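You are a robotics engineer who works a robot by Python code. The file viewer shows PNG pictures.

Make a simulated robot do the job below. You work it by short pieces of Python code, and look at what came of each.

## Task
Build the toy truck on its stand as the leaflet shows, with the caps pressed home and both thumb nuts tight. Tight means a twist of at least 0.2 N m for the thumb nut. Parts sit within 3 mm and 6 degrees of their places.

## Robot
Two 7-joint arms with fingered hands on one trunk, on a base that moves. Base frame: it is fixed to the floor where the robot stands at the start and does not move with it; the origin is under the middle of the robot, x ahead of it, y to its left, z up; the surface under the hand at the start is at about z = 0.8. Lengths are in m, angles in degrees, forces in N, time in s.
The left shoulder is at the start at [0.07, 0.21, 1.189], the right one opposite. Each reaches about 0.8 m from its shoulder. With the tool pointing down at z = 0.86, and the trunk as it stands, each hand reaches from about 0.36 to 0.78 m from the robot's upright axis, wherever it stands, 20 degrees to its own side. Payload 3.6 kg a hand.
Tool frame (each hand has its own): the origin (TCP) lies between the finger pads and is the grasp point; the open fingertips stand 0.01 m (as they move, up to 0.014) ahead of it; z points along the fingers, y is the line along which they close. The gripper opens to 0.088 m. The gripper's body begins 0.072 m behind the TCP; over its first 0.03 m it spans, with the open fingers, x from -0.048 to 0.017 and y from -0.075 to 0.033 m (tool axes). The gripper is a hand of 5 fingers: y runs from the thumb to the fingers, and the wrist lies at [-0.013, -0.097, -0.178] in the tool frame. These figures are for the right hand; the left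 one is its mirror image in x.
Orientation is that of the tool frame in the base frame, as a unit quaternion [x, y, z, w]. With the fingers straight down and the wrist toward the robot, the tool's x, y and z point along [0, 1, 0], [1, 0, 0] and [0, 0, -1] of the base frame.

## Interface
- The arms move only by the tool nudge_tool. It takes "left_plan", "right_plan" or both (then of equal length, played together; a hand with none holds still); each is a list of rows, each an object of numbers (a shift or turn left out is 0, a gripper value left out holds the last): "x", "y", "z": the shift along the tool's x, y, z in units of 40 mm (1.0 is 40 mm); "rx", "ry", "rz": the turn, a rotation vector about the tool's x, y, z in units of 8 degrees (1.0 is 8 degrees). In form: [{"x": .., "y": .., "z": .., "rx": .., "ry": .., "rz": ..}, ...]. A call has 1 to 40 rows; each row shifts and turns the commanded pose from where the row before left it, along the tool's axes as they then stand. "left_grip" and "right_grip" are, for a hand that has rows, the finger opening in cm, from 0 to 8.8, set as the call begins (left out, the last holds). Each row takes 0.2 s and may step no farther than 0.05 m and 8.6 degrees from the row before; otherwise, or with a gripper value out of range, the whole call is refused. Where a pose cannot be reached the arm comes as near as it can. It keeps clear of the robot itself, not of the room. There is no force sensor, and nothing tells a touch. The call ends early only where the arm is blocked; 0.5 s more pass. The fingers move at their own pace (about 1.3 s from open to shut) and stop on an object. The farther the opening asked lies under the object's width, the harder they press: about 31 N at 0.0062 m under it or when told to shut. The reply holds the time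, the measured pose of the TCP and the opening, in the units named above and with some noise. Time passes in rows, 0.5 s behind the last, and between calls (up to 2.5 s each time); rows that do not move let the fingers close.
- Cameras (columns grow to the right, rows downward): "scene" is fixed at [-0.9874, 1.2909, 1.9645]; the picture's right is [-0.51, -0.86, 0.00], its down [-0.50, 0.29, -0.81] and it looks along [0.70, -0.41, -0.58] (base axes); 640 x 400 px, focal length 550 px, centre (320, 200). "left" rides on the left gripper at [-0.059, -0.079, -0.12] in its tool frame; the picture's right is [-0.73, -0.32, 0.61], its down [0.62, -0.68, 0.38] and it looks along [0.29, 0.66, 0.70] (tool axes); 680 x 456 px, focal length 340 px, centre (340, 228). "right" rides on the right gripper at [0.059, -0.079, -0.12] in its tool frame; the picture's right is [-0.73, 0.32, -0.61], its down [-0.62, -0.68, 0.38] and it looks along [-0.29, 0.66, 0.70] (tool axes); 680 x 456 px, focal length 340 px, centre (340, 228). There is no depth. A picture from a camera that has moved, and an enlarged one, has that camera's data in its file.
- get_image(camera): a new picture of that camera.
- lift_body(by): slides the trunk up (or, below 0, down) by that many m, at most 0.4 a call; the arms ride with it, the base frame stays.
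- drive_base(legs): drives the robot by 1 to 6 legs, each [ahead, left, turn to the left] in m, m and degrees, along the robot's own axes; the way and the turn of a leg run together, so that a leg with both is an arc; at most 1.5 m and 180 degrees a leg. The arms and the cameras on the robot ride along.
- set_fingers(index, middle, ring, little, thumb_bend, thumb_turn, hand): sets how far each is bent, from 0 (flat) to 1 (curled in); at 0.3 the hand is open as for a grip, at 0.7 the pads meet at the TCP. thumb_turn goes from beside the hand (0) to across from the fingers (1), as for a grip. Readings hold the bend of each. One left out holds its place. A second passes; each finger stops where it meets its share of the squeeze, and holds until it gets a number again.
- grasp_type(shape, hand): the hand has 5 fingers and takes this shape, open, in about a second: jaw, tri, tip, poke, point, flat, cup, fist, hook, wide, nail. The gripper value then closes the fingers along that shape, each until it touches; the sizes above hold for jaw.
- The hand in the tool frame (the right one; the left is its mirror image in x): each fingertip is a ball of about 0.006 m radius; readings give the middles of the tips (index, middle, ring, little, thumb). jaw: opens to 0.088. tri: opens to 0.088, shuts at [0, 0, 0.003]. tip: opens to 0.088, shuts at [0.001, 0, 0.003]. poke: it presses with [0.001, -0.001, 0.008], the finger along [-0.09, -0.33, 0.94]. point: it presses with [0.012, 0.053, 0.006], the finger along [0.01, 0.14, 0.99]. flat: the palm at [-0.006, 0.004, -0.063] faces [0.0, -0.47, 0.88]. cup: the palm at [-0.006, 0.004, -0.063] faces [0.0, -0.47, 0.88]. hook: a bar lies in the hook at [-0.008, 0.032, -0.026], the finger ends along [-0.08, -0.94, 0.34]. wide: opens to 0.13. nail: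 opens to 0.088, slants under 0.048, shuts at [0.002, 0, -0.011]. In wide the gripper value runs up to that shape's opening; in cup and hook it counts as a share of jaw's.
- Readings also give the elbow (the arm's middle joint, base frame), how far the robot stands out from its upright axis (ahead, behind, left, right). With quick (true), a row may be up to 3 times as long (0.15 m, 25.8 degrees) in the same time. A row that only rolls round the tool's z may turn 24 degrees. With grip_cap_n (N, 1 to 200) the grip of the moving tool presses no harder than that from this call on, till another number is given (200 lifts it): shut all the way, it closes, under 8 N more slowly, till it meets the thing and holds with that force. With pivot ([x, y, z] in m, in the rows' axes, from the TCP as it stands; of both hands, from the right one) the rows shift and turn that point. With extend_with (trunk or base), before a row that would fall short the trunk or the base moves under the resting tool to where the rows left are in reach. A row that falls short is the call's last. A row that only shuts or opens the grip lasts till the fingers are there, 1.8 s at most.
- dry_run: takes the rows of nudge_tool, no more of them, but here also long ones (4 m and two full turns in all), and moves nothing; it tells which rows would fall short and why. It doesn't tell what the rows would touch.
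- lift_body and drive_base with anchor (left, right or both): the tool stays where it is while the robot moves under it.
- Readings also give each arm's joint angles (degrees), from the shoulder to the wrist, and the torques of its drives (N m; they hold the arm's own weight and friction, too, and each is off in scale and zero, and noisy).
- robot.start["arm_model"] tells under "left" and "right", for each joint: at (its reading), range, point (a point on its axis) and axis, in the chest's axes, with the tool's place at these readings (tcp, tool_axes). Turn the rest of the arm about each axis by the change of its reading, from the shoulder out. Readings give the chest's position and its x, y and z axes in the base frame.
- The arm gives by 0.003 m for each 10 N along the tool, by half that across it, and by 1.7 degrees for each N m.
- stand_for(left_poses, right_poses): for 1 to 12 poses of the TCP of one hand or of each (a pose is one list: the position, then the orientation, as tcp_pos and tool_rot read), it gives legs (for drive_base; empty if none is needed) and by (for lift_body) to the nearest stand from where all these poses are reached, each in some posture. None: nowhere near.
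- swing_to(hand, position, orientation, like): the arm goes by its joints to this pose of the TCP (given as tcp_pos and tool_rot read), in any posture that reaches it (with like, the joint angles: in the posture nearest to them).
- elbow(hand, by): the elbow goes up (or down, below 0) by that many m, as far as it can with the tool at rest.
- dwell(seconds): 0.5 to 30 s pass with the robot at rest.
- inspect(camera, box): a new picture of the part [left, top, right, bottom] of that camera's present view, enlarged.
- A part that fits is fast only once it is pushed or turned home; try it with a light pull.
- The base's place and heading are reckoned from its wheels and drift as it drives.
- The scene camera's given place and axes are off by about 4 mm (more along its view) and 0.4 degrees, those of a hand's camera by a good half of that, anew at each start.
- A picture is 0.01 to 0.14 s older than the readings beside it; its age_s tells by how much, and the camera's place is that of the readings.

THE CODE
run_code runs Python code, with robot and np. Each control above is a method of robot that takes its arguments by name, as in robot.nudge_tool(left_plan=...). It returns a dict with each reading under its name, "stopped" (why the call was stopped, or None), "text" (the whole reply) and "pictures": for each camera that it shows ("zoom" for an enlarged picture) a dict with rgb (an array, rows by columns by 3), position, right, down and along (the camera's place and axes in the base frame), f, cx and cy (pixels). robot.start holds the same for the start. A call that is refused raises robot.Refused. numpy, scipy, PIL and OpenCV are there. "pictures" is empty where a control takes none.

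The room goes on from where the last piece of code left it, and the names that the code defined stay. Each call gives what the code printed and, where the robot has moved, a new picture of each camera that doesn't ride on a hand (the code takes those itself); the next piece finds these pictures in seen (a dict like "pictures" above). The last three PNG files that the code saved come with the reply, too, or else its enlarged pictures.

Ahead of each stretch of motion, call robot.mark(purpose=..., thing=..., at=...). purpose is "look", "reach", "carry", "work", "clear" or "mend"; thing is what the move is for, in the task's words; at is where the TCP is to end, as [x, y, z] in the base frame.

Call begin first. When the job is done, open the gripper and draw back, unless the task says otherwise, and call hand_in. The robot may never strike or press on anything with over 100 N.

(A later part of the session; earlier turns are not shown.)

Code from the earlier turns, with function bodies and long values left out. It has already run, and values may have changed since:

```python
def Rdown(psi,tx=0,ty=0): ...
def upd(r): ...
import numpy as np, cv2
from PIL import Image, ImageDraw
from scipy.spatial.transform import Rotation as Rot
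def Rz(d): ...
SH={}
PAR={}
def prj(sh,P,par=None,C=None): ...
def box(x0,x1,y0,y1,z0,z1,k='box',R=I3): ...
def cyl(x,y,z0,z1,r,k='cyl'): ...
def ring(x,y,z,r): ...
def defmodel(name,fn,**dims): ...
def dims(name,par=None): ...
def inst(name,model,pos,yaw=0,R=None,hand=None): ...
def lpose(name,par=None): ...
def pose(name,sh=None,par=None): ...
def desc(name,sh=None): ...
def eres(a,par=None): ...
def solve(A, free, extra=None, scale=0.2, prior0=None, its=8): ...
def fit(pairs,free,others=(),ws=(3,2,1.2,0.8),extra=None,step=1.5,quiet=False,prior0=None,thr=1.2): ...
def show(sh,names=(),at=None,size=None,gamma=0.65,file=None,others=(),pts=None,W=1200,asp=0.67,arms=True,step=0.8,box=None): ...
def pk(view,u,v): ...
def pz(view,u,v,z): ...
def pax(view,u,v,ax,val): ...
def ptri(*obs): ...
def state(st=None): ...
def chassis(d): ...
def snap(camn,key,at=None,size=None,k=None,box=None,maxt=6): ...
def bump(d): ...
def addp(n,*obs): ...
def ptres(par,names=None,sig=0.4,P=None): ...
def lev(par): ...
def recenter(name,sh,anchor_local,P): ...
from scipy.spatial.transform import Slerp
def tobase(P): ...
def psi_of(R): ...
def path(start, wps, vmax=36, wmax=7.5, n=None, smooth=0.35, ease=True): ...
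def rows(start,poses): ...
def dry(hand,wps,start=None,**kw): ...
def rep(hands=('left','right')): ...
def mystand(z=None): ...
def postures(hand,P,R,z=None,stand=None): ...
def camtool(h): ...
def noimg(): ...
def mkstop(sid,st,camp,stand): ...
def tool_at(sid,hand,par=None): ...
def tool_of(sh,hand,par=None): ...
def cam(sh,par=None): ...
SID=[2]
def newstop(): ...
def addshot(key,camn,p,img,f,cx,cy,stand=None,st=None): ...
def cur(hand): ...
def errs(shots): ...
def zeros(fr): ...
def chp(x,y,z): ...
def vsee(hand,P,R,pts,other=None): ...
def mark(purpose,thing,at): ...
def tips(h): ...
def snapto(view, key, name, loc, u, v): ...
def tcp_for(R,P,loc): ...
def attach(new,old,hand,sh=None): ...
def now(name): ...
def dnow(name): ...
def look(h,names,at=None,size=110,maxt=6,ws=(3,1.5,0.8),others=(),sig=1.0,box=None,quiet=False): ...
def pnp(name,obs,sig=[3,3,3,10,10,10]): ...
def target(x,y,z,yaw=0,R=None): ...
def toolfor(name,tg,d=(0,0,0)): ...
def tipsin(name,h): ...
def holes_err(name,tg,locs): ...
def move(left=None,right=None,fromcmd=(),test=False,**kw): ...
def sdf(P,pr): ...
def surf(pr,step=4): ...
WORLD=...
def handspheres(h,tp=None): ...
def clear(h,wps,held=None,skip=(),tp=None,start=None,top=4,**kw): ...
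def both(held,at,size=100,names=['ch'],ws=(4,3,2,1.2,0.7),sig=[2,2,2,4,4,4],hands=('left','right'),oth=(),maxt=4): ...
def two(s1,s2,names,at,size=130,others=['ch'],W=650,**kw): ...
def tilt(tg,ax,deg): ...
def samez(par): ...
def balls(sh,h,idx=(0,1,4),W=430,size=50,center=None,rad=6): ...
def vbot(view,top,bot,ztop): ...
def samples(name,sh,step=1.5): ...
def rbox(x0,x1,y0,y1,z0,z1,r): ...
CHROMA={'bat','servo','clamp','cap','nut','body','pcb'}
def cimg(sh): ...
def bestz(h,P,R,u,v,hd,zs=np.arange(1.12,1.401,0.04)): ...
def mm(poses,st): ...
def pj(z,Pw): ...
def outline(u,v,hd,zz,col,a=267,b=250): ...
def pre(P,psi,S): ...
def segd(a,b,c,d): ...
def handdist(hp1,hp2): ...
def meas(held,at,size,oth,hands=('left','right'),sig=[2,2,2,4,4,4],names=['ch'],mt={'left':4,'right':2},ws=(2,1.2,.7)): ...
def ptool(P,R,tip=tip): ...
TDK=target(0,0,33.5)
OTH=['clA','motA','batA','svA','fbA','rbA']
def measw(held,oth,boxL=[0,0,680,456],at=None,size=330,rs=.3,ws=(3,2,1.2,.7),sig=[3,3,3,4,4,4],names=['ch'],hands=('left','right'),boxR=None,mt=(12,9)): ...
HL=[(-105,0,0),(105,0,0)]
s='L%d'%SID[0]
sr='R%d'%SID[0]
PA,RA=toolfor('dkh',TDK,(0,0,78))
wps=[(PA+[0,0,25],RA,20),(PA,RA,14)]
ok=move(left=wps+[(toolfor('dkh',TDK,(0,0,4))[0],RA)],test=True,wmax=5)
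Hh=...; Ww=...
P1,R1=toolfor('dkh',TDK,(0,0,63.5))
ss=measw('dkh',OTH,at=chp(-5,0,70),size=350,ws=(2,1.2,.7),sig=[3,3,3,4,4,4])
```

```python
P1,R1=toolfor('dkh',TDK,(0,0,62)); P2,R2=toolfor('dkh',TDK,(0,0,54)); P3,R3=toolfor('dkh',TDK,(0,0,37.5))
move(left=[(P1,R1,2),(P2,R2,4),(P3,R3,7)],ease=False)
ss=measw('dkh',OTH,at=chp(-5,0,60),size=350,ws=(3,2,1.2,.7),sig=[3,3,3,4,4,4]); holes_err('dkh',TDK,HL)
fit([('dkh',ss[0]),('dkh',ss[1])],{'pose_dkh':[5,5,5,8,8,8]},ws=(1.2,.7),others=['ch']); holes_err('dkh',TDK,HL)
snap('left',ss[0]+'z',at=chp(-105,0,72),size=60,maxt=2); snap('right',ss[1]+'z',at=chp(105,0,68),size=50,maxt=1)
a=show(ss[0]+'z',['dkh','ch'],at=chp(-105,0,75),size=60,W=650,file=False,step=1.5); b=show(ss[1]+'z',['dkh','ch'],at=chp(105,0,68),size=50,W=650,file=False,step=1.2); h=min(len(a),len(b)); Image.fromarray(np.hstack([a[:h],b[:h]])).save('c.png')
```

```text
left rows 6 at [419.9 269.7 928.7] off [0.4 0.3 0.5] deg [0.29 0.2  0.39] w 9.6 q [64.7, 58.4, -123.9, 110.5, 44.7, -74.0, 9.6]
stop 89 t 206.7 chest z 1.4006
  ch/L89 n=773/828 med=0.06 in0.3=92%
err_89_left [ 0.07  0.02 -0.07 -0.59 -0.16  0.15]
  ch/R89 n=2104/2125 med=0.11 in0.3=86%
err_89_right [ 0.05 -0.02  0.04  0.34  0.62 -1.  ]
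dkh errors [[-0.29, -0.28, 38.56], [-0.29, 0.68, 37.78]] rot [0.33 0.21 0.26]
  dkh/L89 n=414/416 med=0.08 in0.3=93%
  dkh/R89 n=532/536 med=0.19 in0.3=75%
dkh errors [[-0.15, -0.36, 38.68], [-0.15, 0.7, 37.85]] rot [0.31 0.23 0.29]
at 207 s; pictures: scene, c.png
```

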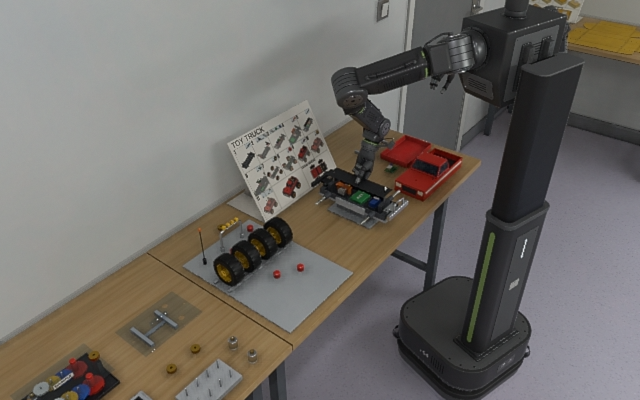

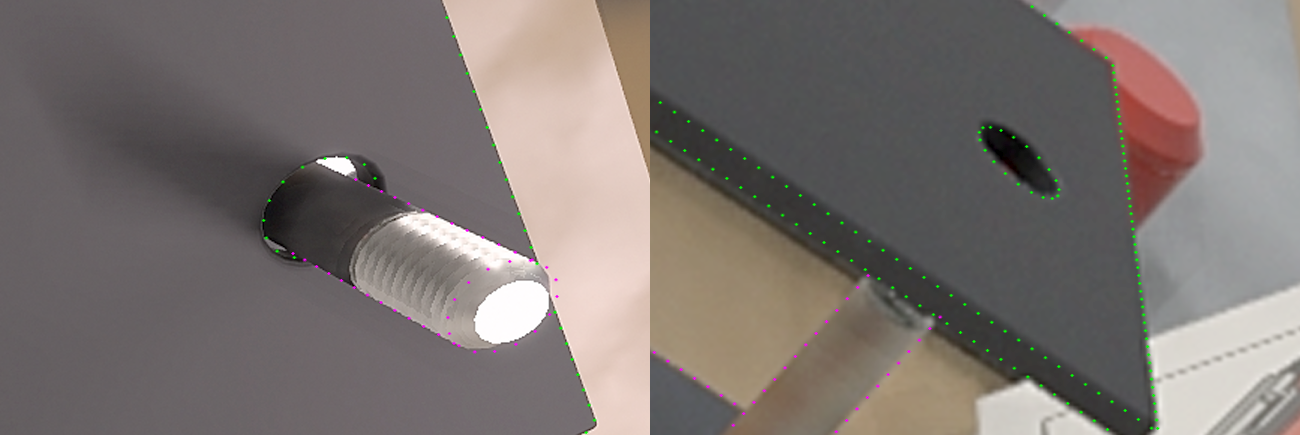

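```python
P1,R1=toolfor('dkh',TDK,(0,0,36.3)); P2,R2=toolfor('dkh',TDK,(0,0,29)); P3,R3=toolfor('dkh',TDK,(0,0,5))
clear('left',[(P3,R3)],top=3)
move(left=[(P1,R1,1.7),(P2,R2,4),(P3,R3,7)],ease=False)
ss=measw('dkh',OTH,at=chp(-5,0,50),size=350,ws=(3,2,1.2,.7),sig=[3,3,3,4,4,4]); holes_err('dkh',TDK,HL); tipsin('dkh','left')
show(ss[1],['dkh','ch'],at=chp(0,0,45),size=320,W=1200,file='c',step=3,others=OTH)
```

```text
clear: hand-batA 3.4 @3/3 [-8.0, 30.0, -24.0]; hand-ch 7.7 @3/3 [-8.0, 29.0, -29.0]; hand-clA 10.5 @3/3 [21.0, 13.0, -25.0]
left rows 7 at [420.2 268.2 894.4] off [ 0.7 -1.2 -1.1] deg [-0.32 -0.14 -0.05] w 9.6 q [60.2, 54.5, -123.5, 103.9, 42.9, -69.8, 10.6]
stop 90 t 208.6 chest z 1.4006
  ch/L90 n=721/735 med=0.06 in0.3=91%
err_90_left [ 0.14  0.04 -0.1  -0.46  0.33  0.18]
  ch/R90 n=1672/1695 med=0.13 in0.3=80%
err_90_right [ 0.05 -0.    0.05  0.51  0.57 -0.79]
dkh errors [[-0.02, -0.57, 1.45], [-0.07, -0.74, 6.27]] rot [ 0.49 -1.32 -0.04]
left tips tool [[-6.0, 6.4, 2.0], [7.7, 7.7, 2.0], [20.2, -3.9, -55.4], [-0.5, -4.0, 0.7]] bend [0.71, 0.7, 1.0, 1.0, 0.68, 1.0]
tips in dkh [[-4.1, 5.0, -3.7], [9.6, 5.8, -3.5], [-0.0, 9.1, 6.6]]
at 209 s; pictures: scene, c.png
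```

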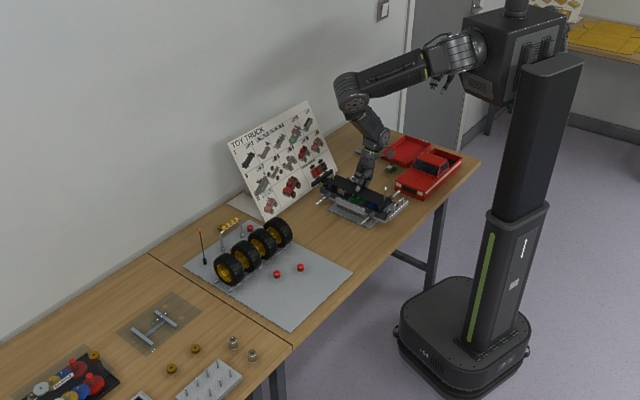

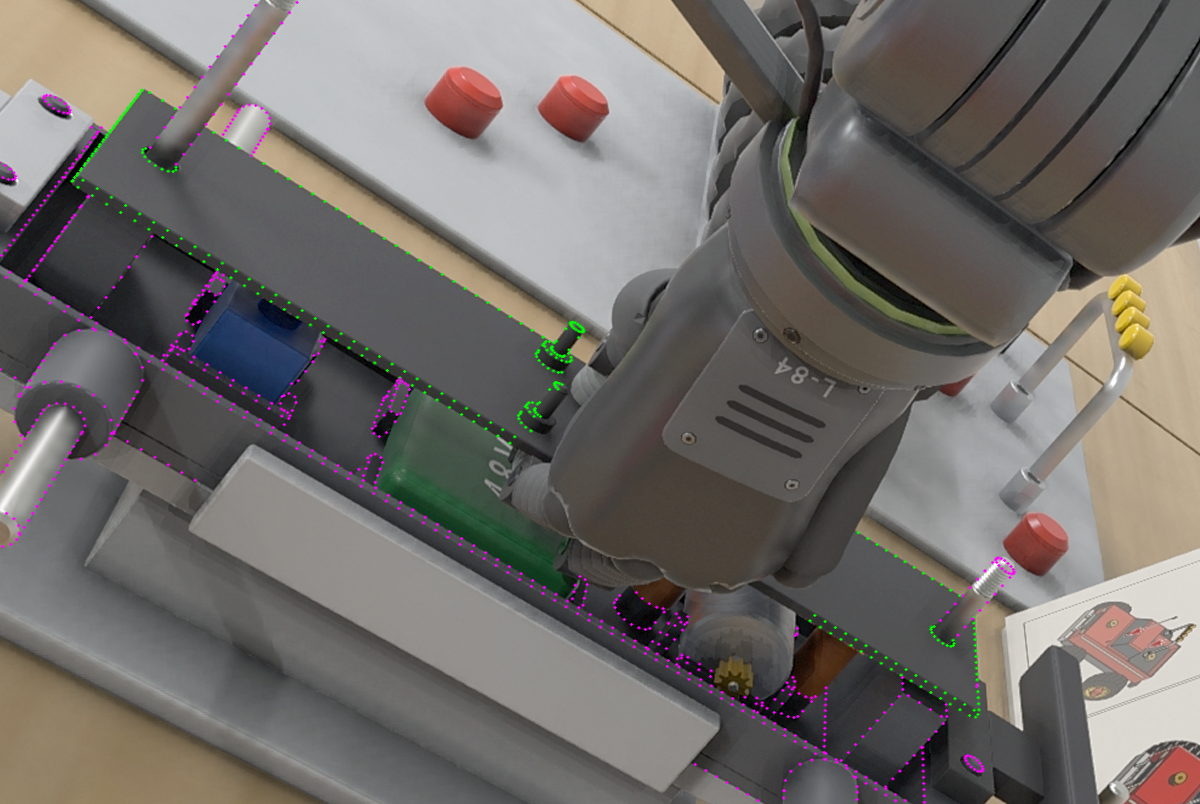

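```python
Rc,tc=cur('left')
mark('clear','black deck',tc+[0,-60,0])
upd(robot.set_fingers(thumb_bend=0.52,hand='left')); newstop(); tipsin('dkh','left')
Rc,tc=cur('left'); inst('dkA','deck',TDK[1],R=TDK[0])
wps=[(tc+[0,-48,0],Rc,12)]
clear('left',wps,top=3); move(left=wps)
WORLD.append('dkA')
sl_='L%d'%SID[0]; sr_='R%d'%SID[0]; snap('left',sl_,box=[0,0,680,456],maxt=9); snap('right',sr_,at=chp(0,0,40),size=330,maxt=9)
for h,s_ in (('left',sl_),('right',sr_)): fit([('ch',s_)],{'err_%d_%s'%(SID[0],h):[.3,.3,.3,2,2,2]},ws=(3,1.5,.8),others=['ch','dkA']+OTH,quiet=True)
fit([('dkA',sl_),('dkA',sr_)],{'pose_dkA':[2,2,3,3,3,3]},ws=(3,2,1.2,.7),others=['ch']); holes_err('dkA',TDK,HL)
show(sl_,['dkA','ch'],box=[0,0,Ww,Hh],W=1100,file='c',step=3,others=OTH)
```

```text
left tips tool [[-6.1, 7.5, 1.8], [7.7, 7.7, 2.0], [20.2, -3.9, -55.4], [1.6, -22.6, 1.1]] bend [0.7, 0.7, 1.0, 1.0, 0.6, 1.0]
tips in dkh [[-4.1, 4.3, -4.6], [9.6, 5.8, -3.5], [-0.4, 18.2, 23.0]]
clear: hand-ch -0.7 @5/18 [-8.0, 31.0, -24.0]; hand-batA 2.0 @1/18 [-8.0, 31.0, -24.0]; hand-clA 10.9 @1/18 [21.0, 13.0, -25.0]
left rows 6 at [419.6 220.1 895.4] off [-1.   0.   1.5] deg [ 0.12  0.04 -0.05] w 17.5 q [60.1, 47.3, -122.2, 102.7, 45.9, -73.5, 13.8]
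stop 92 t 211.1 chest z 1.4028
  dkA/L92 n=518/518 med=0.05 in0.3=95%
  dkA/R92 n=544/550 med=0.13 in0.3=75%
dkA errors [[0.42, 0.12, 0.88], [0.42, 0.4, 1.12]] rot [-0.01 -0.07  0.08]
at 211 s; pictures: scene, c.png
```

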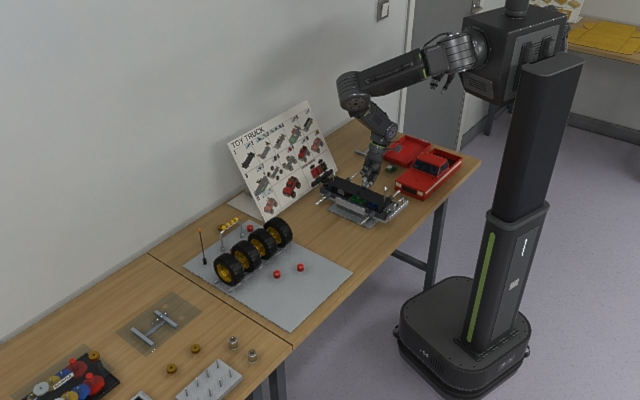

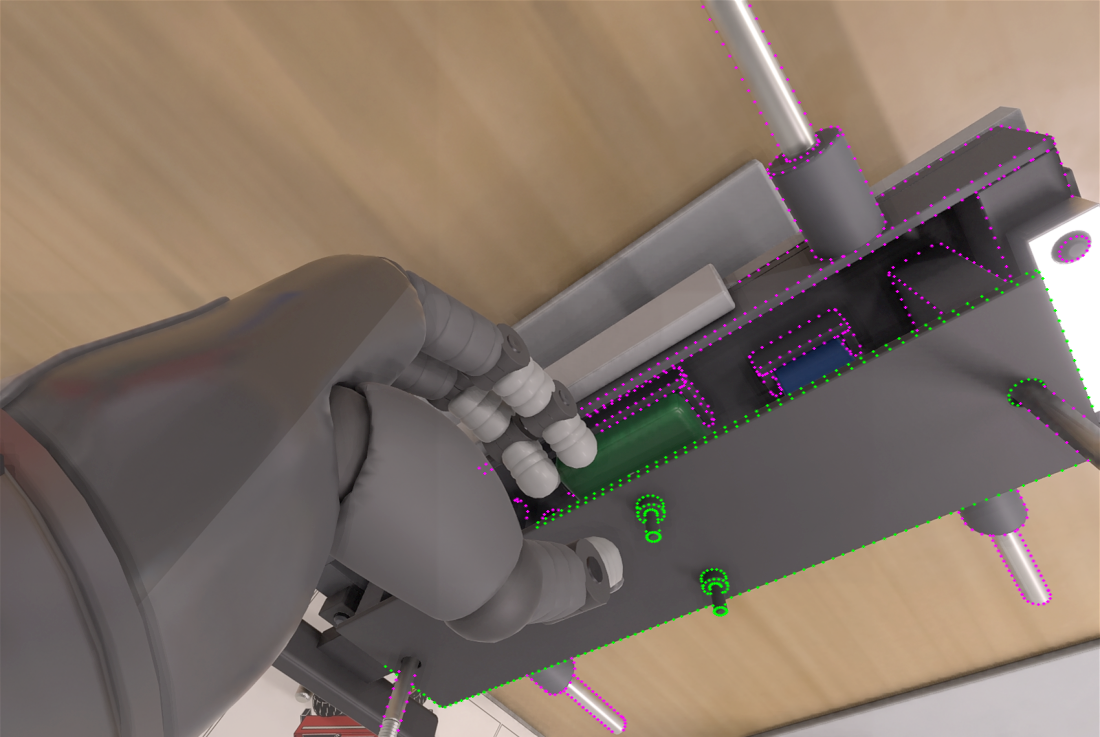

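```python
PC=np.array([461,-31,814.])
snap('right','Rpcb',at=PC,size=70,maxt=1)
out=[]
for k in SH:
    try:
        if 'img' not in SH[k]: continue
        uv=prj(k,np.array([PC]))[0]; h,w=SH[k]['img'].shape[:2]; C=cam(k)[1]; d=np.linalg.norm(C-PC)
        if 20<uv[0]<w-20 and 20<uv[1]<h-20 and (PC-C)@cam(k)[0][:,2]>0: out.append((round(float(SH[k]['f']/d),2),k,int(d)))
    except Exception as e: pass
print(sorted(out,reverse=True)[:12])
ks=[o[1] for o in sorted(out,reverse=True)[:6]]
ims=[show(k,[],at=PC,size=80,W=440,asp=1,file=False) for k in ks]
ims=[np.pad(i,((0,max(0,440-len(i))),(0,0),(0,0)))[:440] for i in ims]
Image.fromarray(np.vstack([np.hstack(ims[:3]),np.hstack(ims[3:6])])).save('c.png')
```

```text
[(4.22, 'Rpcb', 483), (2.67, 'S0h', 2168), (2.64, 'L26', 515), (2.63, 'L27', 517), (2.03, 'S0d', 2168), (1.88, 'L84', 452), (1.61, 'S0a', 2168), (1.61, 'L86', 529), (1.52, 'S50', 2168), (1.52, 'S25', 2168), (1.25, 'L67_', 270), (1.01, 'Sm3', 2168)]
at 211 s; pictures: c.png
```

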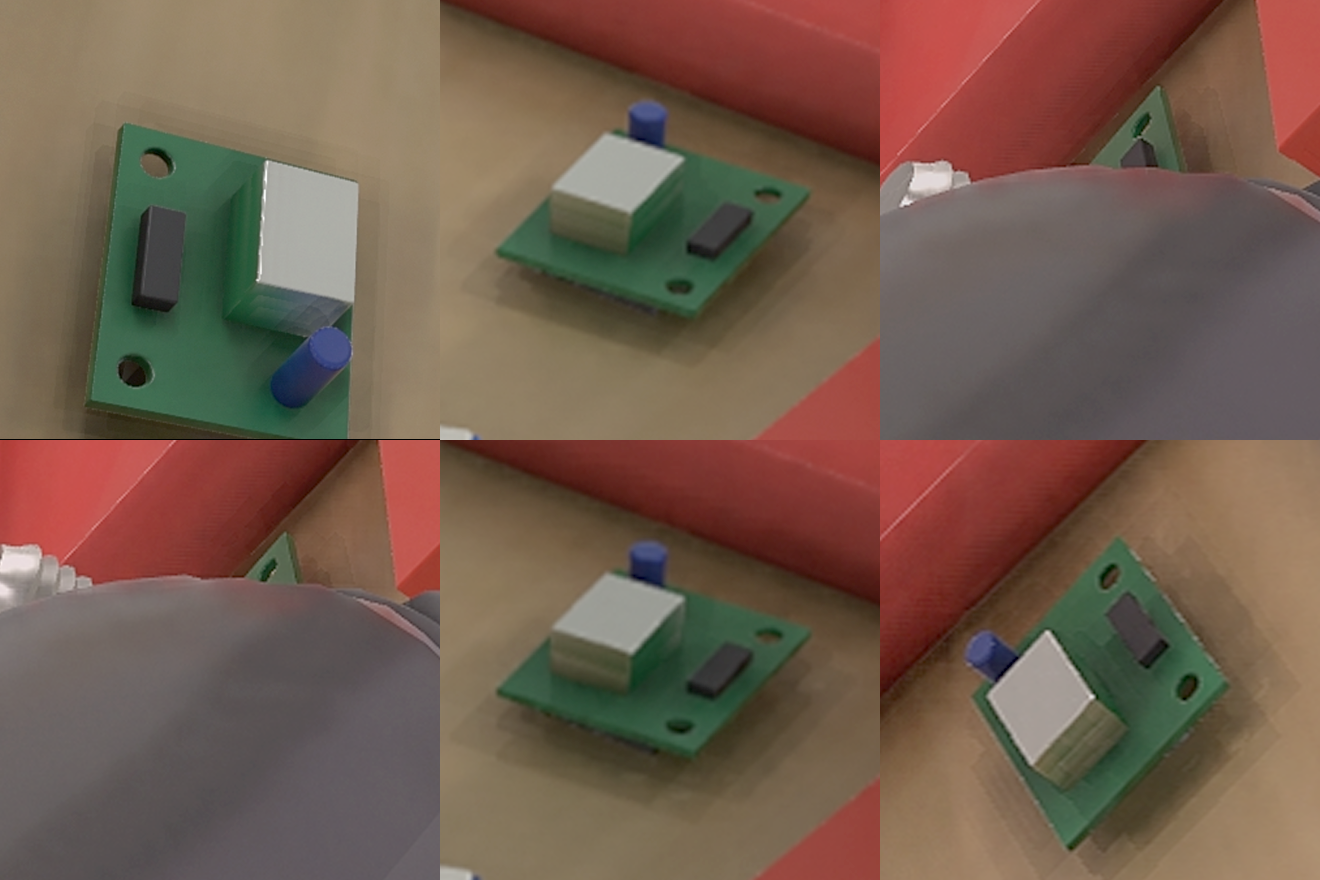

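```python
pp={'c-+':[('Rpcb',124,124),('L84',348,243),('S0h',255,310)],'c--':[('Rpcb',87,401),('L84',238,97),('S0h',370,187)],'c++':[('L84',190,406),('S0h',58,249)],'c+-':[('L84',93,257),('S0h',176,129)],
'h+':[('Rpcb',157,163),('L84',307,246),('S0h',239,287)],'h-':[('Rpcb',135,370),('L84',229,135),('S0h',328,193)],
'b-+':[('Rpcb',266,160),('L84',214,255),('S0h',191,211)],'b++':[('Rpcb',359,183),('L84',152,325),('S0h',112,188)],'b+-':[('Rpcb',353,301),('L84',107,260),('S0h',166,133)],'b--':[('Rpcb',259,283),('L84',168,192),('S0h',244,156)],'cap':[('Rpcb',331,348),('L84',103,208),('S0h',207,110)]}
Q={}
for k,o in pp.items():
    Q[k]=ptri(*(o[:2])); print(k,Q[k])
```

```text
c-+ (array([445.5073, -13.4617, 806.926 ]), [0.56, 0.56])
c-- (array([450.3107, -61.1038, 806.8701]), [0.09, 0.09])
c++ (array([482.1725,  -8.606 , 809.7545]), [1.51, 1.51])
c+- (array([490.1031, -62.2509, 804.9258]), [1.8, 1.8])
h+ (array([451.8071, -19.0214, 807.5693]), [0.42, 0.42])
h- (array([455.3687, -54.7331, 807.4051]), [0.55, 0.55])
b-+ (array([464.0076, -21.1095, 817.7154]), [0.59, 0.59])
b++ (array([479.8673, -19.2303, 817.4491]), [0.65, 0.65])
b+- (array([482.3864, -40.284 , 816.9771]), [0.33, 0.33])
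b-- (array([466.839 , -42.3801, 816.9547]), [0.58, 0.58])
cap (array([479.0317, -50.3693, 817.9106]), [0.77, 0.77])
at 211 s; pictures: none, as the robot has not moved
```

```python
defmodel('pcb',lambda d:[box(d.x0,d.x1,-d.y,d.y,0,d.t),ring(0,-18,d.t,d.rh),ring(0,18,d.t,d.rh),box(d.bx0,d.bx1,d.by0,d.by1,d.t,d.bz),box(d.kx0,d.kx1,d.ky0,d.ky1,d.t,d.kz),cyl(d.cx,d.cy,d.t,d.cz,d.cr)],
 x0=-5.5,x1=33,y=24,t=1.6,rh=2.7,bx0=12,bx1=28,by0=-6.5,by1=14.5,bz=11.6,kx0=-1,kx1=6,ky0=-8.5,ky1=8.5,kz=4.2,cx=24,cy=-16,cz=12.3,cr=3.4)
CHROMA.add('pcb'); inst('pc','pcb',np.array([453.6,-36.9,805.7]),yaw=5.7)
snap('right','Rpcb',at=np.array([467,-36,810.]),size=80,maxt=2)
prs=[('pc','Rpcb'),('pc','L84'),('pc','L86')]
fit(prs[:1],{'pose_pc':[2,2,.3,.01,.01,2]},ws=(2,1.2))
two('Rpcb','L84',['pc'],np.array([467,-36,810.]),size=75,others=[],step=1.2); print(desc('pc'))
```

```text
pc/Rpcb n=354/364 med=0.24 in0.3=59%
pc: [454.15 -36.88 805.76]  rx 0.00 ry -0.00 yaw 5.93
at 211 s; pictures: c.png
```

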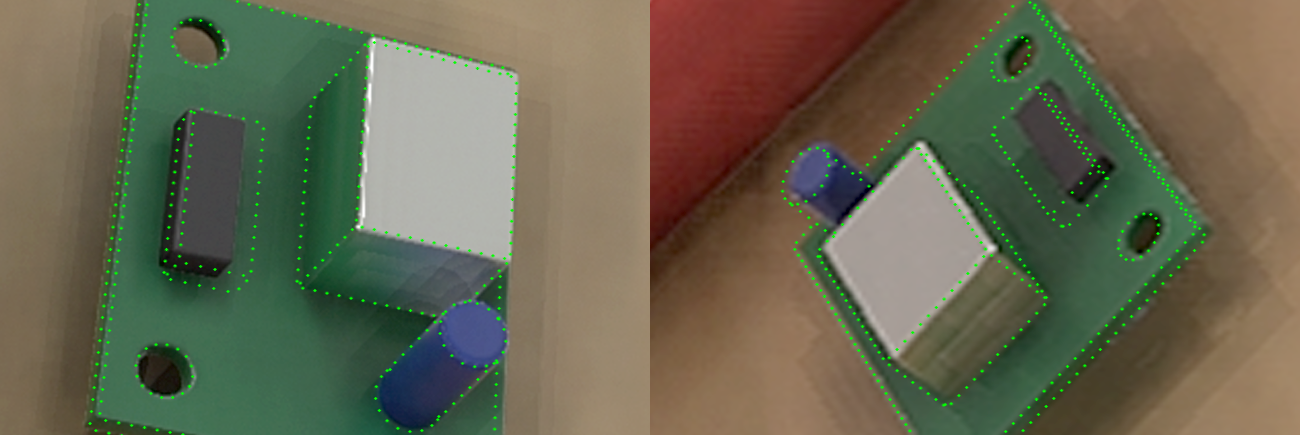

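```python
defmodel('pcb2',lambda d:[box(d.x0,d.x1,-d.y,d.y,0,d.t),ring(0,-18,d.t,d.rh),ring(0,18,d.t,d.rh),box(d.bx0,d.bx1,d.by0,d.by1,d.t,d.bz),box(d.kx0,d.kx1,d.ky0,d.ky1,d.t,d.kz),cyl(d.cx,d.cy,d.t,d.cz,d.cr)],
 x0=-6,x1=33,y=24,t=1.6,rh=2.6,bx0=11.8,bx1=28,by0=-6.5,by1=14.5,bz=11.6,kx0=-1.8,kx1=4.2,ky0=-7,ky1=9,kz=4.2,cx=24,cy=-16,cz=12.3,cr=3.2)
CHROMA.add('pcb2'); inst('pc','pcb2',np.array([454.1,-36.9,805.7]),yaw=5.9)
Rp_,tp_=pose('pc'); Rg=Rdown(5.9-90); Pg=tcp_for(Rg,tp_+Rp_@[15,4,8.2],(0,0,3.0))
Rc,tc=cur('left'); sl=Slerp([0,1],Rot.from_matrix([Rc,Rg]))
wps=[(tc+[0,-35,14],sl(0.06).as_matrix(),22),(Pg+[-8,50,75],sl(0.85).as_matrix()),(Pg+[0,0,38],Rg,22)]
clear('left',wps,top=3)
mark('reach','green circuit board',Pg)
move(left=wps)
upd(robot.grasp_type(shape='tip',hand='left')); newstop()
s='L%d'%SID[0]; snap('left',s,at=tp_+Rp_@[14,0,5],size=75,maxt=4); sr='R%d'%SID[0]; snap('right',sr,at=tp_+Rp_@[14,0,5],size=75,maxt=2)
fit([('pc',s)],{'pose_pc':[3,3,1,.01,.01,2]},ws=(3,2,1.2,.8)); print(desc('pc'))
two(s,sr,['pc'],tp_+Rp_@[14,0,5],size=80,others=[],step=1.2)
```

```text
clear: hand-dkA 11.1 @1/39 [7.0, 6.0, 1.0]; hand-ch 11.4 @1/39 [-7.0, 14.0, -6.0]; hand-batA 21.8 @1/39 [-6.0, 8.0, 2.0]
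left rows 13 at [470.4 -31.7 856.1] off [ 1.7 -0.3  1.2] deg [-0.05  0.18  0.33] w 19.7 q [53.8, 38.1, -111.7, 85.2, 59.4, -10.6, -3.8]
stop 93 t 214.2 chest z 1.404
  pc/L94 n=378/381 med=0.14 in0.3=72%
pc: [453.45 -39.07 807.52]  rx -0.00 ry 0.00 yaw 5.83
at 218 s; pictures: scene, c.png
```

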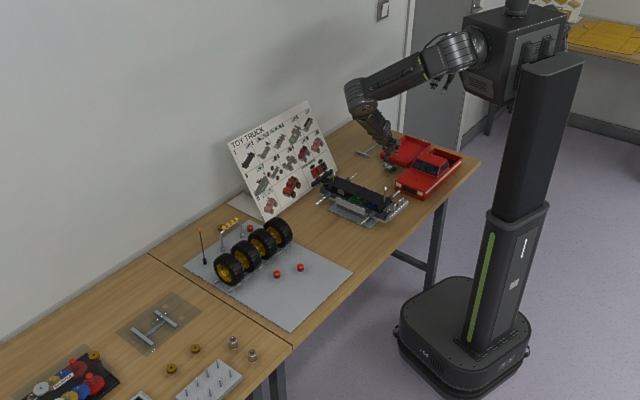

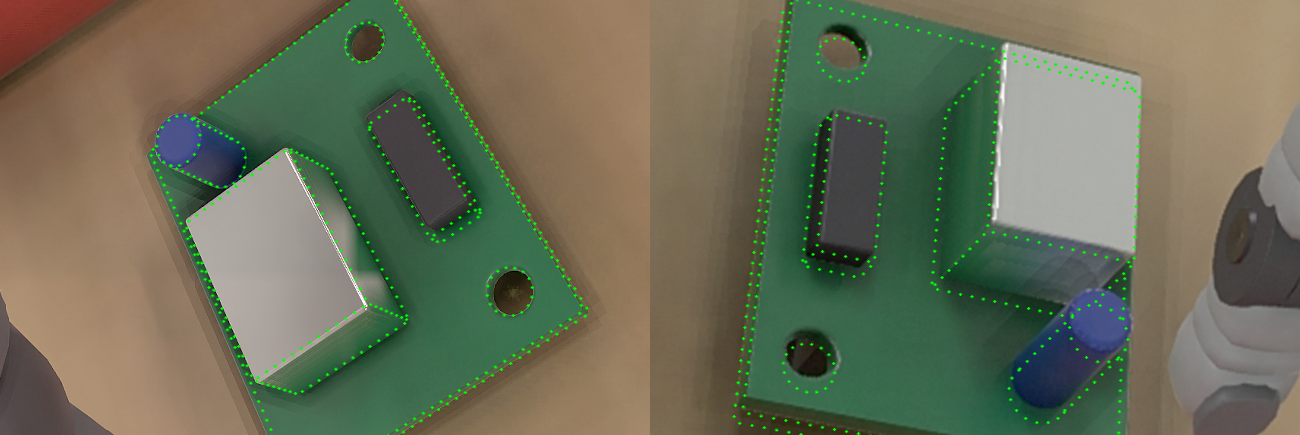

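```python
kR='err_%d_right'%SID[0]
fit([('pc',sr)],{kR:[.02,.02,.02,3,3,3]},ws=(3,2,1.2),quiet=True)
fit([('pc',s),('pc',sr)],{'pose_pc':[3,3,3,.01,.01,2],'shape_pcb2':[1]*19,kR:[.1,.1,.1,3,3,3]},ws=(1.5,1.2,.8,.6)); print(desc('pc'),{k:round(float(v),2) for k,v in vars(dims('pcb2')).items()},PAR[kR])
two(s,sr,['pc'],tp_+Rp_@[14,0,5],size=85,others=[],step=1.2); tips('left')
```

```text
pc/L94 n=374/378 med=0.05 in0.3=97%
  pc/R94 n=361/363 med=0.12 in0.3=83%
pc: [453.23 -38.91 808.26]  rx -0.00 ry -0.00 yaw 5.78 {'x0': -5.89, 'x1': 33.65, 'y': 24.02, 't': 1.27, 'rh': 2.45, 'bx0': 12.12, 'bx1': 28.05, 'by0': -6.94, 'by1': 15.03, 'bz': 11.18, 'kx0': -1.73, 'kx1': 4.21, 'ky0': -7.33, 'ky1': 8.72, 'kz': 3.55, 'cx': 23.99, 'cy': -15.86, 'cz': 12.0, 'cr': 3.44} [ 0.008   0.0168 -0.0003 -0.2318 -1.6161  0.672 ]
left tips tool [[-0.6, 47.6, 2.4], [7.6, -3.5, -39.6], [20.9, -6.1, -48.7], [0.7, -49.0, 1.8]] bend [0.33, 0.92, 0.97, 0.97, 0.36, 0.98]
at 218 s; pictures: c.png
```

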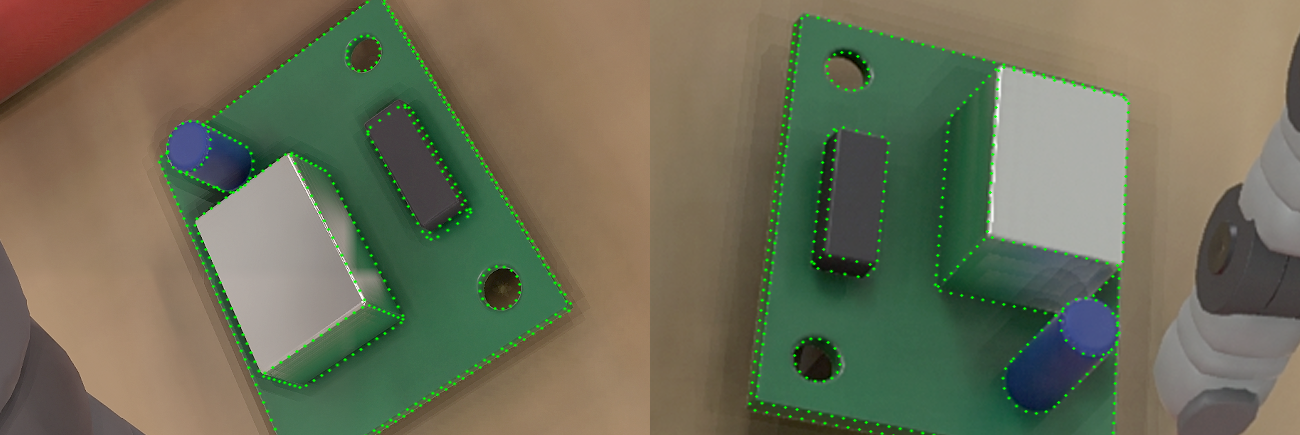

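```python
Rp_,tp_=pose('pc'); Rg=Rdown(5.78-90); Pg=tcp_for(Rg,tp_+Rp_@[14.6,4.0,8.2],(0,0,3.0))
move(left=[(Pg+[0,0,12],Rg,7)],lg=27)
s2='L%d'%SID[0]; snap('left',s2,at=tp_+Rp_@[14,0,5],size=70,maxt=4)
fit([('pc',s2)],{'err_%d_left'%SID[0]:[.1,.1,.1,1.5,1.5,1.5]},ws=(2,1.2,.8)); print(PAR['err_%d_left'%SID[0]]); tipsin('pc','left')
show(s2,['pc'],at=tp_+Rp_@[14,0,8],size=85,W=800,file='c',step=1.2)
```

```text
left rows 6 at [467.4 -34.4 830.5] off [ 0.  -0.9 -1. ] deg [ 0.16 -0.2  -0.11] w 22.9 q [52.7, 34.2, -114.8, 79.1, 61.7, -6.6, -5.4]
stop 95 t 221.6 chest z 1.404
  pc/L95 n=277/281 med=0.06 in0.3=96%
[-0.0008  0.0085  0.0053  0.0177  0.3863  0.1406]
left tips tool [[-0.9, 17.2, 3.1], [7.1, -3.1, -40.4], [21.0, -5.3, -47.3], [0.0, -16.9, 1.5]] bend [0.6, 0.93, 0.95, 0.96, 0.6, 1.0]
tips in pc [[13.6, -13.7, 19.2], [21.5, 6.4, 62.8], [14.6, 20.4, 20.9]]
at 222 s; pictures: scene, c.png
```

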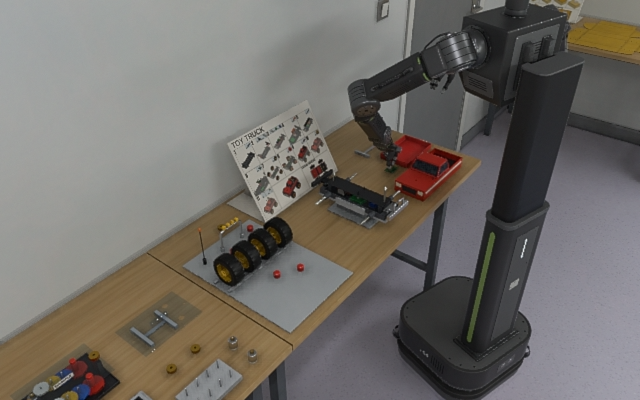

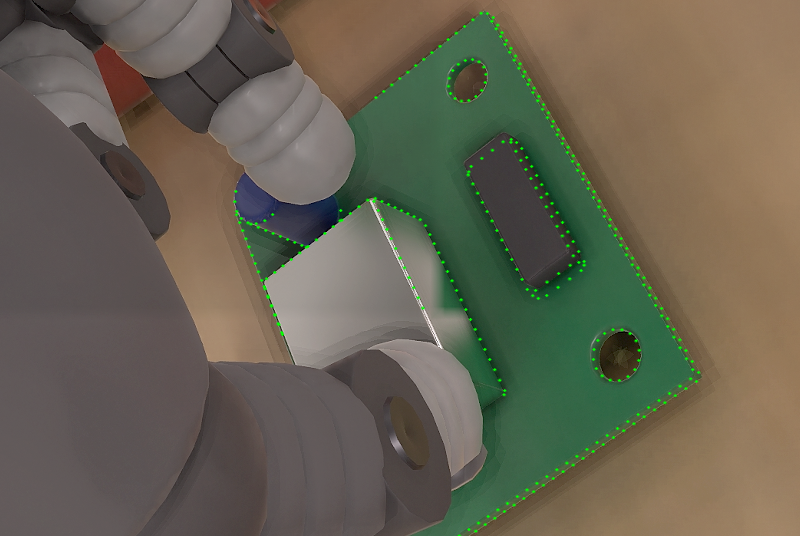

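```python
Rg=Rdown(5.78-90,-2.2); Pg=tcp_for(Rg,tp_+Rp_@[14.8,4.2,7.9],(-0.4,0,2.4))
move(left=[(Pg,Rg,4)],lg=30,pre=1)
s2='L%d'%SID[0]; snap('left',s2,at=tp_+Rp_@[14,0,5],size=70,maxt=4)
fit([('pc',s2)],{'err_%d_left'%SID[0]:[.1,.1,.1,1.5,1.5,1.5]},ws=(2,1.2,.8)); print(PAR['err_%d_left'%SID[0]]); tipsin('pc','left')
sr='R%d'%SID[0]; snap('right',sr,at=tp_+Rp_@[14,0,5],size=75,maxt=2); fit([('pc',sr)],{'err_%d_right'%SID[0]:[.02,.02,.02,3,3,3]},ws=(3,2,1.2),quiet=True)
two(s2,sr,['pc'],tp_+Rp_@[14,0,8],size=75,others=[],step=1.2)
```

```text
left rows 6 at [467.4 -33.1 819.1] off [-0.5 -0.   0.6] deg [-0.18  0.07 -0.26] w 29.8 q [55.4, 31.2, -123.2, 75.1, 66.0, 2.4, -4.7]
stop 96 t 223.7 chest z 1.404
  pc/L96 n=248/251 med=0.09 in0.3=87%
[ 0.0013  0.0141 -0.0169 -0.3516  0.1149  0.1355]
left tips tool [[-0.3, 21.1, 3.3], [7.1, -3.1, -40.4], [21.0, -5.3, -47.3], [0.6, -21.6, 1.3]] bend [0.56, 0.93, 0.95, 0.96, 0.56, 1.0]
tips in pc [[14.0, -16.8, 8.6], [21.6, 9.2, 51.2], [15.1, 26.0, 8.8]]
at 224 s; pictures: scene, c.png
```

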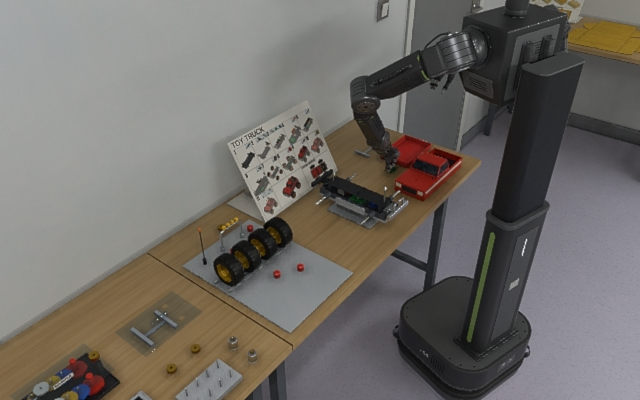

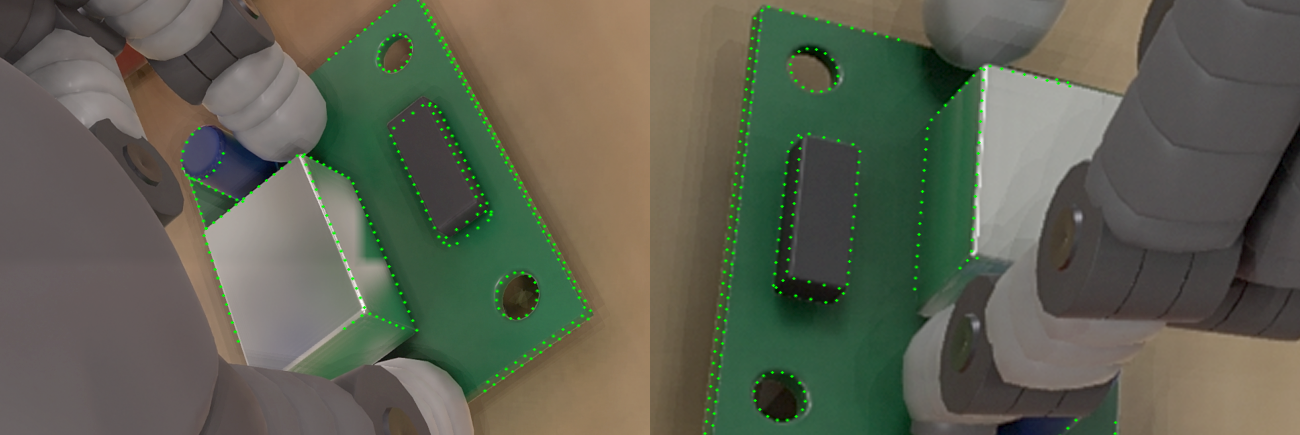

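```python
Rc,tc=cur('left')
move(left=[(tc+Rp_@[1.0,0,-0.7],Rc)],lg=0,cap=7,hold=6)
attach('pch','pc','left')
s3='L%d'%SID[0]; snap('left',s3,at=tp_+Rp_@[14,0,5],size=70,maxt=4)
fit([('pch',s3)],{'pose_pch':[2,2,2,5,5,5]},ws=(3,2,1.2,.8)); print(dnow('pch')); tipsin('pch','left')
sr='R%d'%SID[0]; snap('right',sr,at=tp_+Rp_@[14,0,5],size=75,maxt=2); PAR['err_%d_right'%SID[0]][:]=PAR['err_96_right']
two(s3,sr,['pch'],tp_+Rp_@[14,0,8],size=75,others=[],step=1.2)
```

```text
left rows 7 at [469.  -32.7 819.3] off [0.9 0.2 0.7] deg [-0.13 -0.14  0.23] w 17.6 q [55.7, 31.0, -123.7, 74.9, 66.2, 2.7, -4.4]
stop 97 t 225.3 chest z 1.4036
  pch/L97 n=215/218 med=0.08 in0.3=91%
pch: [453.84 -37.88 807.37] rx -0.28 ry -0.61 yaw 4.20
left tips tool [[0.1, 14.2, 4.0], [6.9, -3.5, -44.5], [20.6, -5.9, -51.1], [-0.6, -18.8, 4.0]] bend [0.62, 0.97, 0.98, 0.99, 0.6, 1.0]
tips in pch [[16.1, -10.3, 8.3], [22.9, 9.4, 56.1], [14.5, 22.6, 7.1]]
at 225 s; pictures: scene, c.png
```

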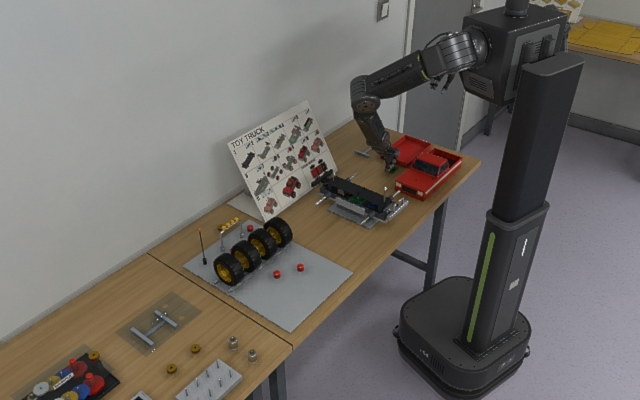

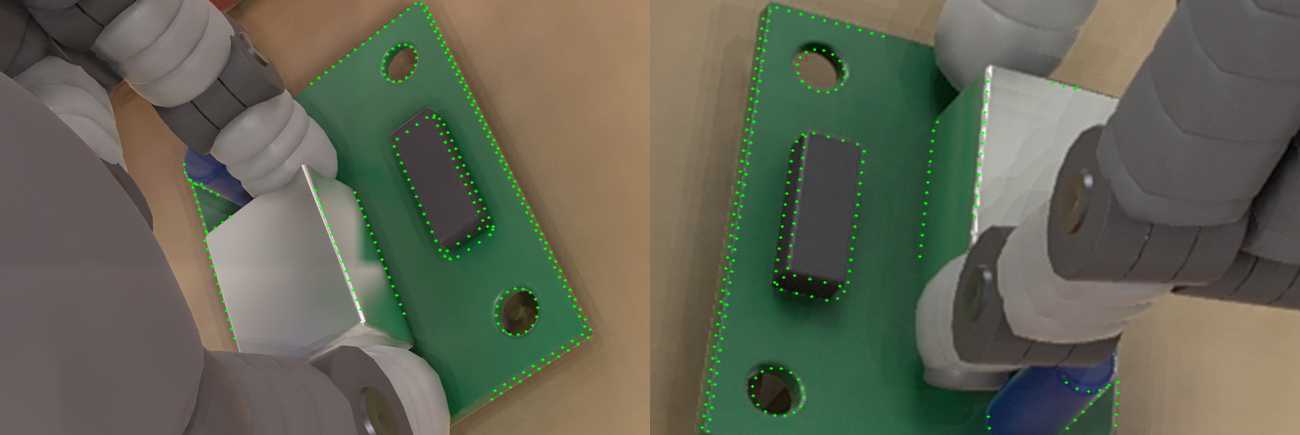

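```python
Rk,tk=pose('dkA'); TPC=(Rk@Rz(0),tk+Rk@[-11.85,0,5.55]); PH=[(0,-18,0),(0,18,0)]
Ph,Rh=toolfor('pch',TPC,(0,0,12)); P0,R0=toolfor('pch',TPC)
Rc,tc=cur('left'); sl=Slerp([0,1],Rot.from_matrix([Rc,Rh]))
wps=[(tc+[0,3,30],Rc,16),(tc+[-12,90,112],sl(0.4).as_matrix(),32),(Ph+[0,-30,22],Rh,32),(Ph,Rh,14)]
clear('left',wps,held='pch',skip=['table'],top=4); clear('left',[(P0,R0)],held='pch',start=(Rh,Ph),top=4)
mark('carry','green circuit board',P0); move(left=wps)
ss=meas('pch',TPC[1]+[12,0,8],110,OTH,names=['ch','dkA'],ws=(3,2,1.2,.7))
holes_err('pch',TPC,PH); tipsin('pch','left')
two(ss[0],ss[1],['pch','dkA'],TPC[1]+[12,0,10],size=85,others=['dkA'],step=1.2)
```

```text
clear: pch-dkA 3.7 @48/48 ; hand-dkA 10.9 @48/48 [-1.0, -19.0, 4.0]; pch-clA 22.9 @48/48 ; hand-clA 34.4 @48/48 [0.0, 14.0, 4.0]
clear: pch-dkA -0.0 @3/3 ; hand-dkA 4.3 @3/3 [-1.0, -19.0, 4.0]; pch-clA 14.0 @3/3 ; pch-batA 25.8 @3/3 
left rows 16 at [421.8 266.8 916. ] off [-1.1  0.  -1.5] deg [ 0.36  0.22 -0.07] w 17.1 q [67.9, 80.2, -132.8, 94.4, -12.2, 26.9, 46.3]
stop 98 t 229.0 chest z 1.4027
err_98_left [ 0.06 -0.01 -0.02 -0.03 -0.08  1.37]
err_98_right [-0.03  0.01  0.03  0.61  0.99 -1.03]
  pch/L98 n=212/220 med=0.15 in0.3=72%
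  pch/R98 n=269/280 med=0.22 in0.3=64%
pch errors [[-1.03, 1.03, 12.11], [-1.13, 1.01, 11.07]] rot [-1.66  0.93  0.15]
left tips tool [[0.0, 12.8, 3.2], [7.2, -2.1, -50.2], [20.9, -2.6, -55.1], [0.0, -16.6, 1.5]] bend [0.63, 1.0, 1.0, 1.0, 0.61, 1.0]
tips in pch [[15.7, -10.3, 9.2], [22.3, 4.9, 62.6], [15.0, 19.1, 10.9]]
at 229 s; pictures: scene, c.png
```

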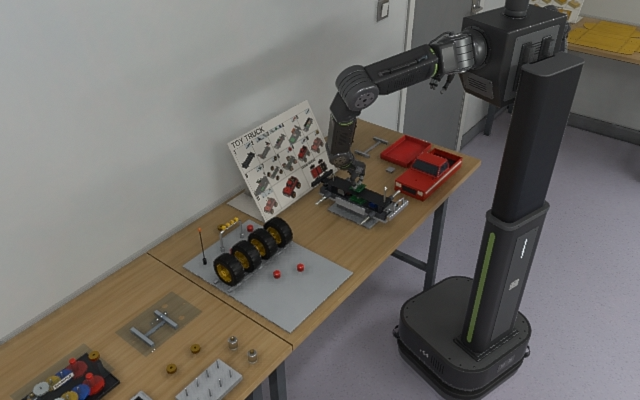

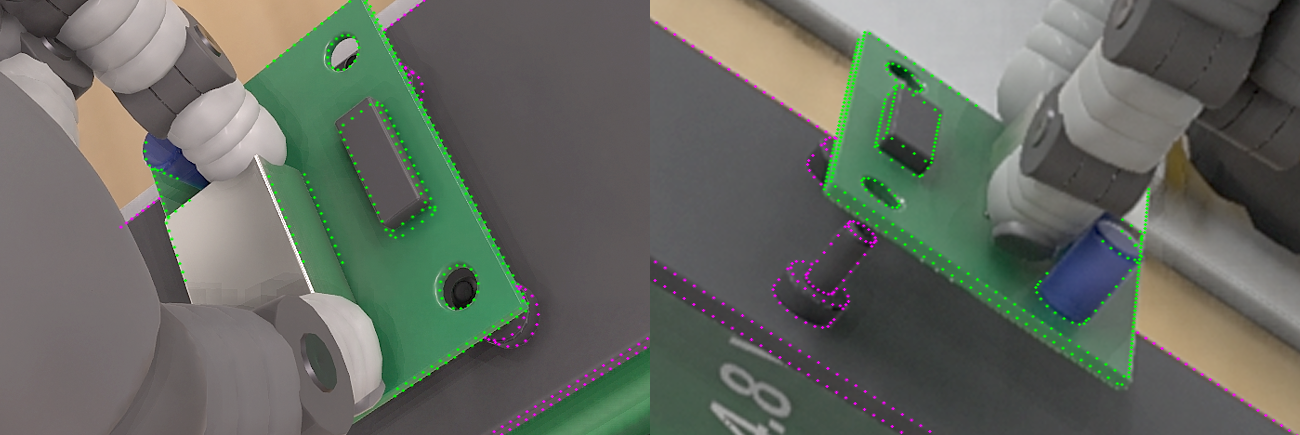

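```python
fit([('pch',ss[0])],{'pose_pch':[2,2,2,4,4,4]},ws=(1.5,1,.7),others=['ch','dkA']); holes_err('pch',TPC,PH)
fit([('pch',ss[0]),('pch',ss[1])],{'pose_pch':[2,2,2,4,4,4]},ws=(1.5,1,.7),others=['ch','dkA']); holes_err('pch',TPC,PH)
P1,R1=toolfor('pch',TPC,(0,0,9.8)); move(left=[(P1,R1,2)])
ss=meas('pch',TPC[1]+[12,0,8],110,OTH,names=['ch','dkA'],ws=(2,1.2,.7))
holes_err('pch',TPC,PH); tipsin('pch','left')
two(ss[0],ss[1],['pch','dkA'],TPC[1]+[5,0,10],size=70,others=['dkA'],step=1.2)
```

```text
pch/L98 n=213/221 med=0.10 in0.3=77%
pch errors [[-1.31, 1.62, 12.89], [-1.53, 1.61, 12.27]] rot [-1.01  1.01  0.34]
  pch/L98 n=212/220 med=0.11 in0.3=79%
  pch/R98 n=250/274 med=0.20 in0.3=64%
pch errors [[-0.99, 1.09, 12.25], [-1.13, 1.07, 11.17]] rot [-1.72  1.06  0.22]
left rows 2 at [424.3 264.8 915.6] off [ 1.7 -0.4 -0.3] deg [-0.26 -0.04  0.26] w 17.1 q [63.6, 80.8, -127.4, 95.6, -17.5, 24.3, 50.3]
stop 99 t 229.7 chest z 1.4032
err_99_left [ 0.07 -0.01 -0.05 -0.73  0.76  0.25]
err_99_right [-0.03  0.02  0.02  0.5   0.97 -1.05]
  pch/L99 n=212/219 med=0.12 in0.3=73%
  pch/R99 n=262/280 med=0.20 in0.3=67%
pch errors [[1.02, 0.18, 9.73], [0.87, 0.18, 9.6]] rot [-0.21  0.05  0.23]
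left tips tool [[0.0, 12.8, 3.2], [7.2, -2.1, -50.2], [20.9, -2.6, -55.1], [0.0, -16.6, 1.5]] bend [0.63, 1.0, 1.0, 1.0, 0.61, 1.0]
tips in pch [[15.6, -10.3, 9.3], [22.1, 4.8, 62.7], [15.0, 19.1, 10.9]]
at 230 s; pictures: scene, c.png
```

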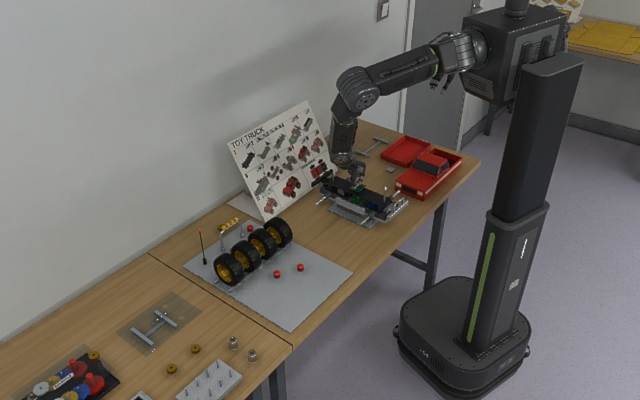

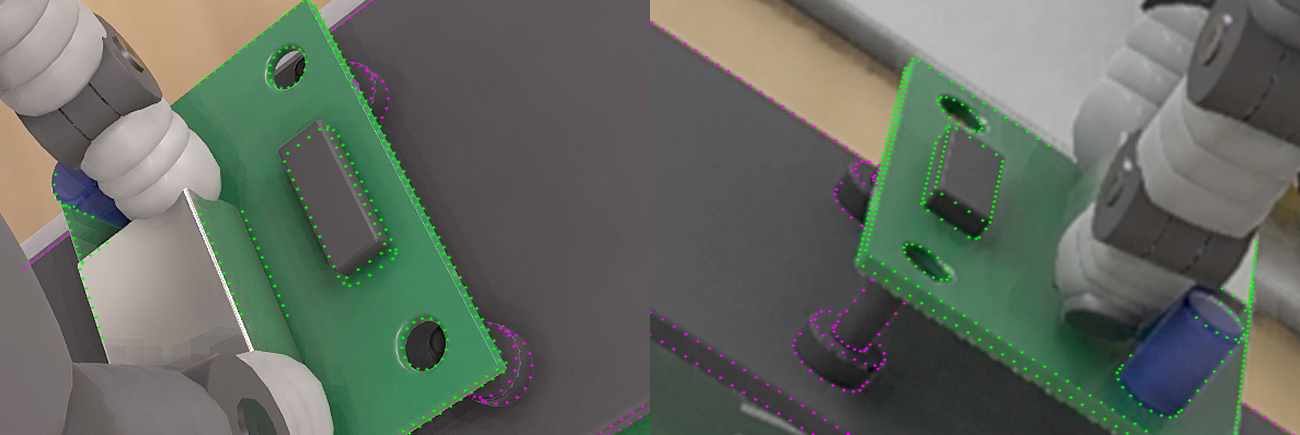

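```python
P1,R1=toolfor('pch',TPC,(-0.1,0,9.3)); P2,R2=toolfor('pch',TPC,(-0.1,0,6)); P3,R3=toolfor('pch',TPC,(-0.1,0,-0.2))
move(left=[(P1,R1,0.8),(P2,R2,2),(P3,R3,3.2)],ease=False,smooth=0.1)
ss=meas('pch',TPC[1]+[12,0,4],110,OTH,names=['ch','dkA'],ws=(4,3,2,1.2,.7),sig=[3,3,3,8,8,8])
holes_err('pch',TPC,PH); tipsin('pch','left')
two(ss[0],ss[1],['pch','dkA'],TPC[1]+[8,0,4],size=80,others=['dkA'],step=1.2)
```

```text
left rows 6 at [422.3 265.1 906.5] off [-0.3 -0.1  0.5] deg [-0.17  0.06 -0.2 ] w 17.5 q [59.3, 79.8, -123.7, 94.2, -16.9, 24.6, 49.0]
stop 100 t 231.6 chest z 1.4006
err_100_left [ 0.07  0.   -0.01 -0.24  0.85 -0.01]
err_100_right [-0.04  0.    0.02  0.55  0.88 -0.89]
  pch/L100 n=202/209 med=0.25 in0.3=63%
  pch/R100 n=255/262 med=0.24 in0.3=60%
pch errors [[-0.8, 0.56, 0.31], [-0.61, 0.56, 0.28]] rot [-0.05  0.38 -0.3 ]
left tips tool [[0.0, 12.8, 3.2], [7.2, -2.1, -50.2], [20.9, -2.6, -55.1], [0.0, -16.6, 1.5]] bend [0.63, 1.0, 1.0, 1.0, 0.61, 1.0]
tips in pch [[15.6, -10.1, 9.4], [21.8, 5.1, 62.8], [14.9, 19.3, 11.0]]
at 232 s; pictures: scene, c.png
```

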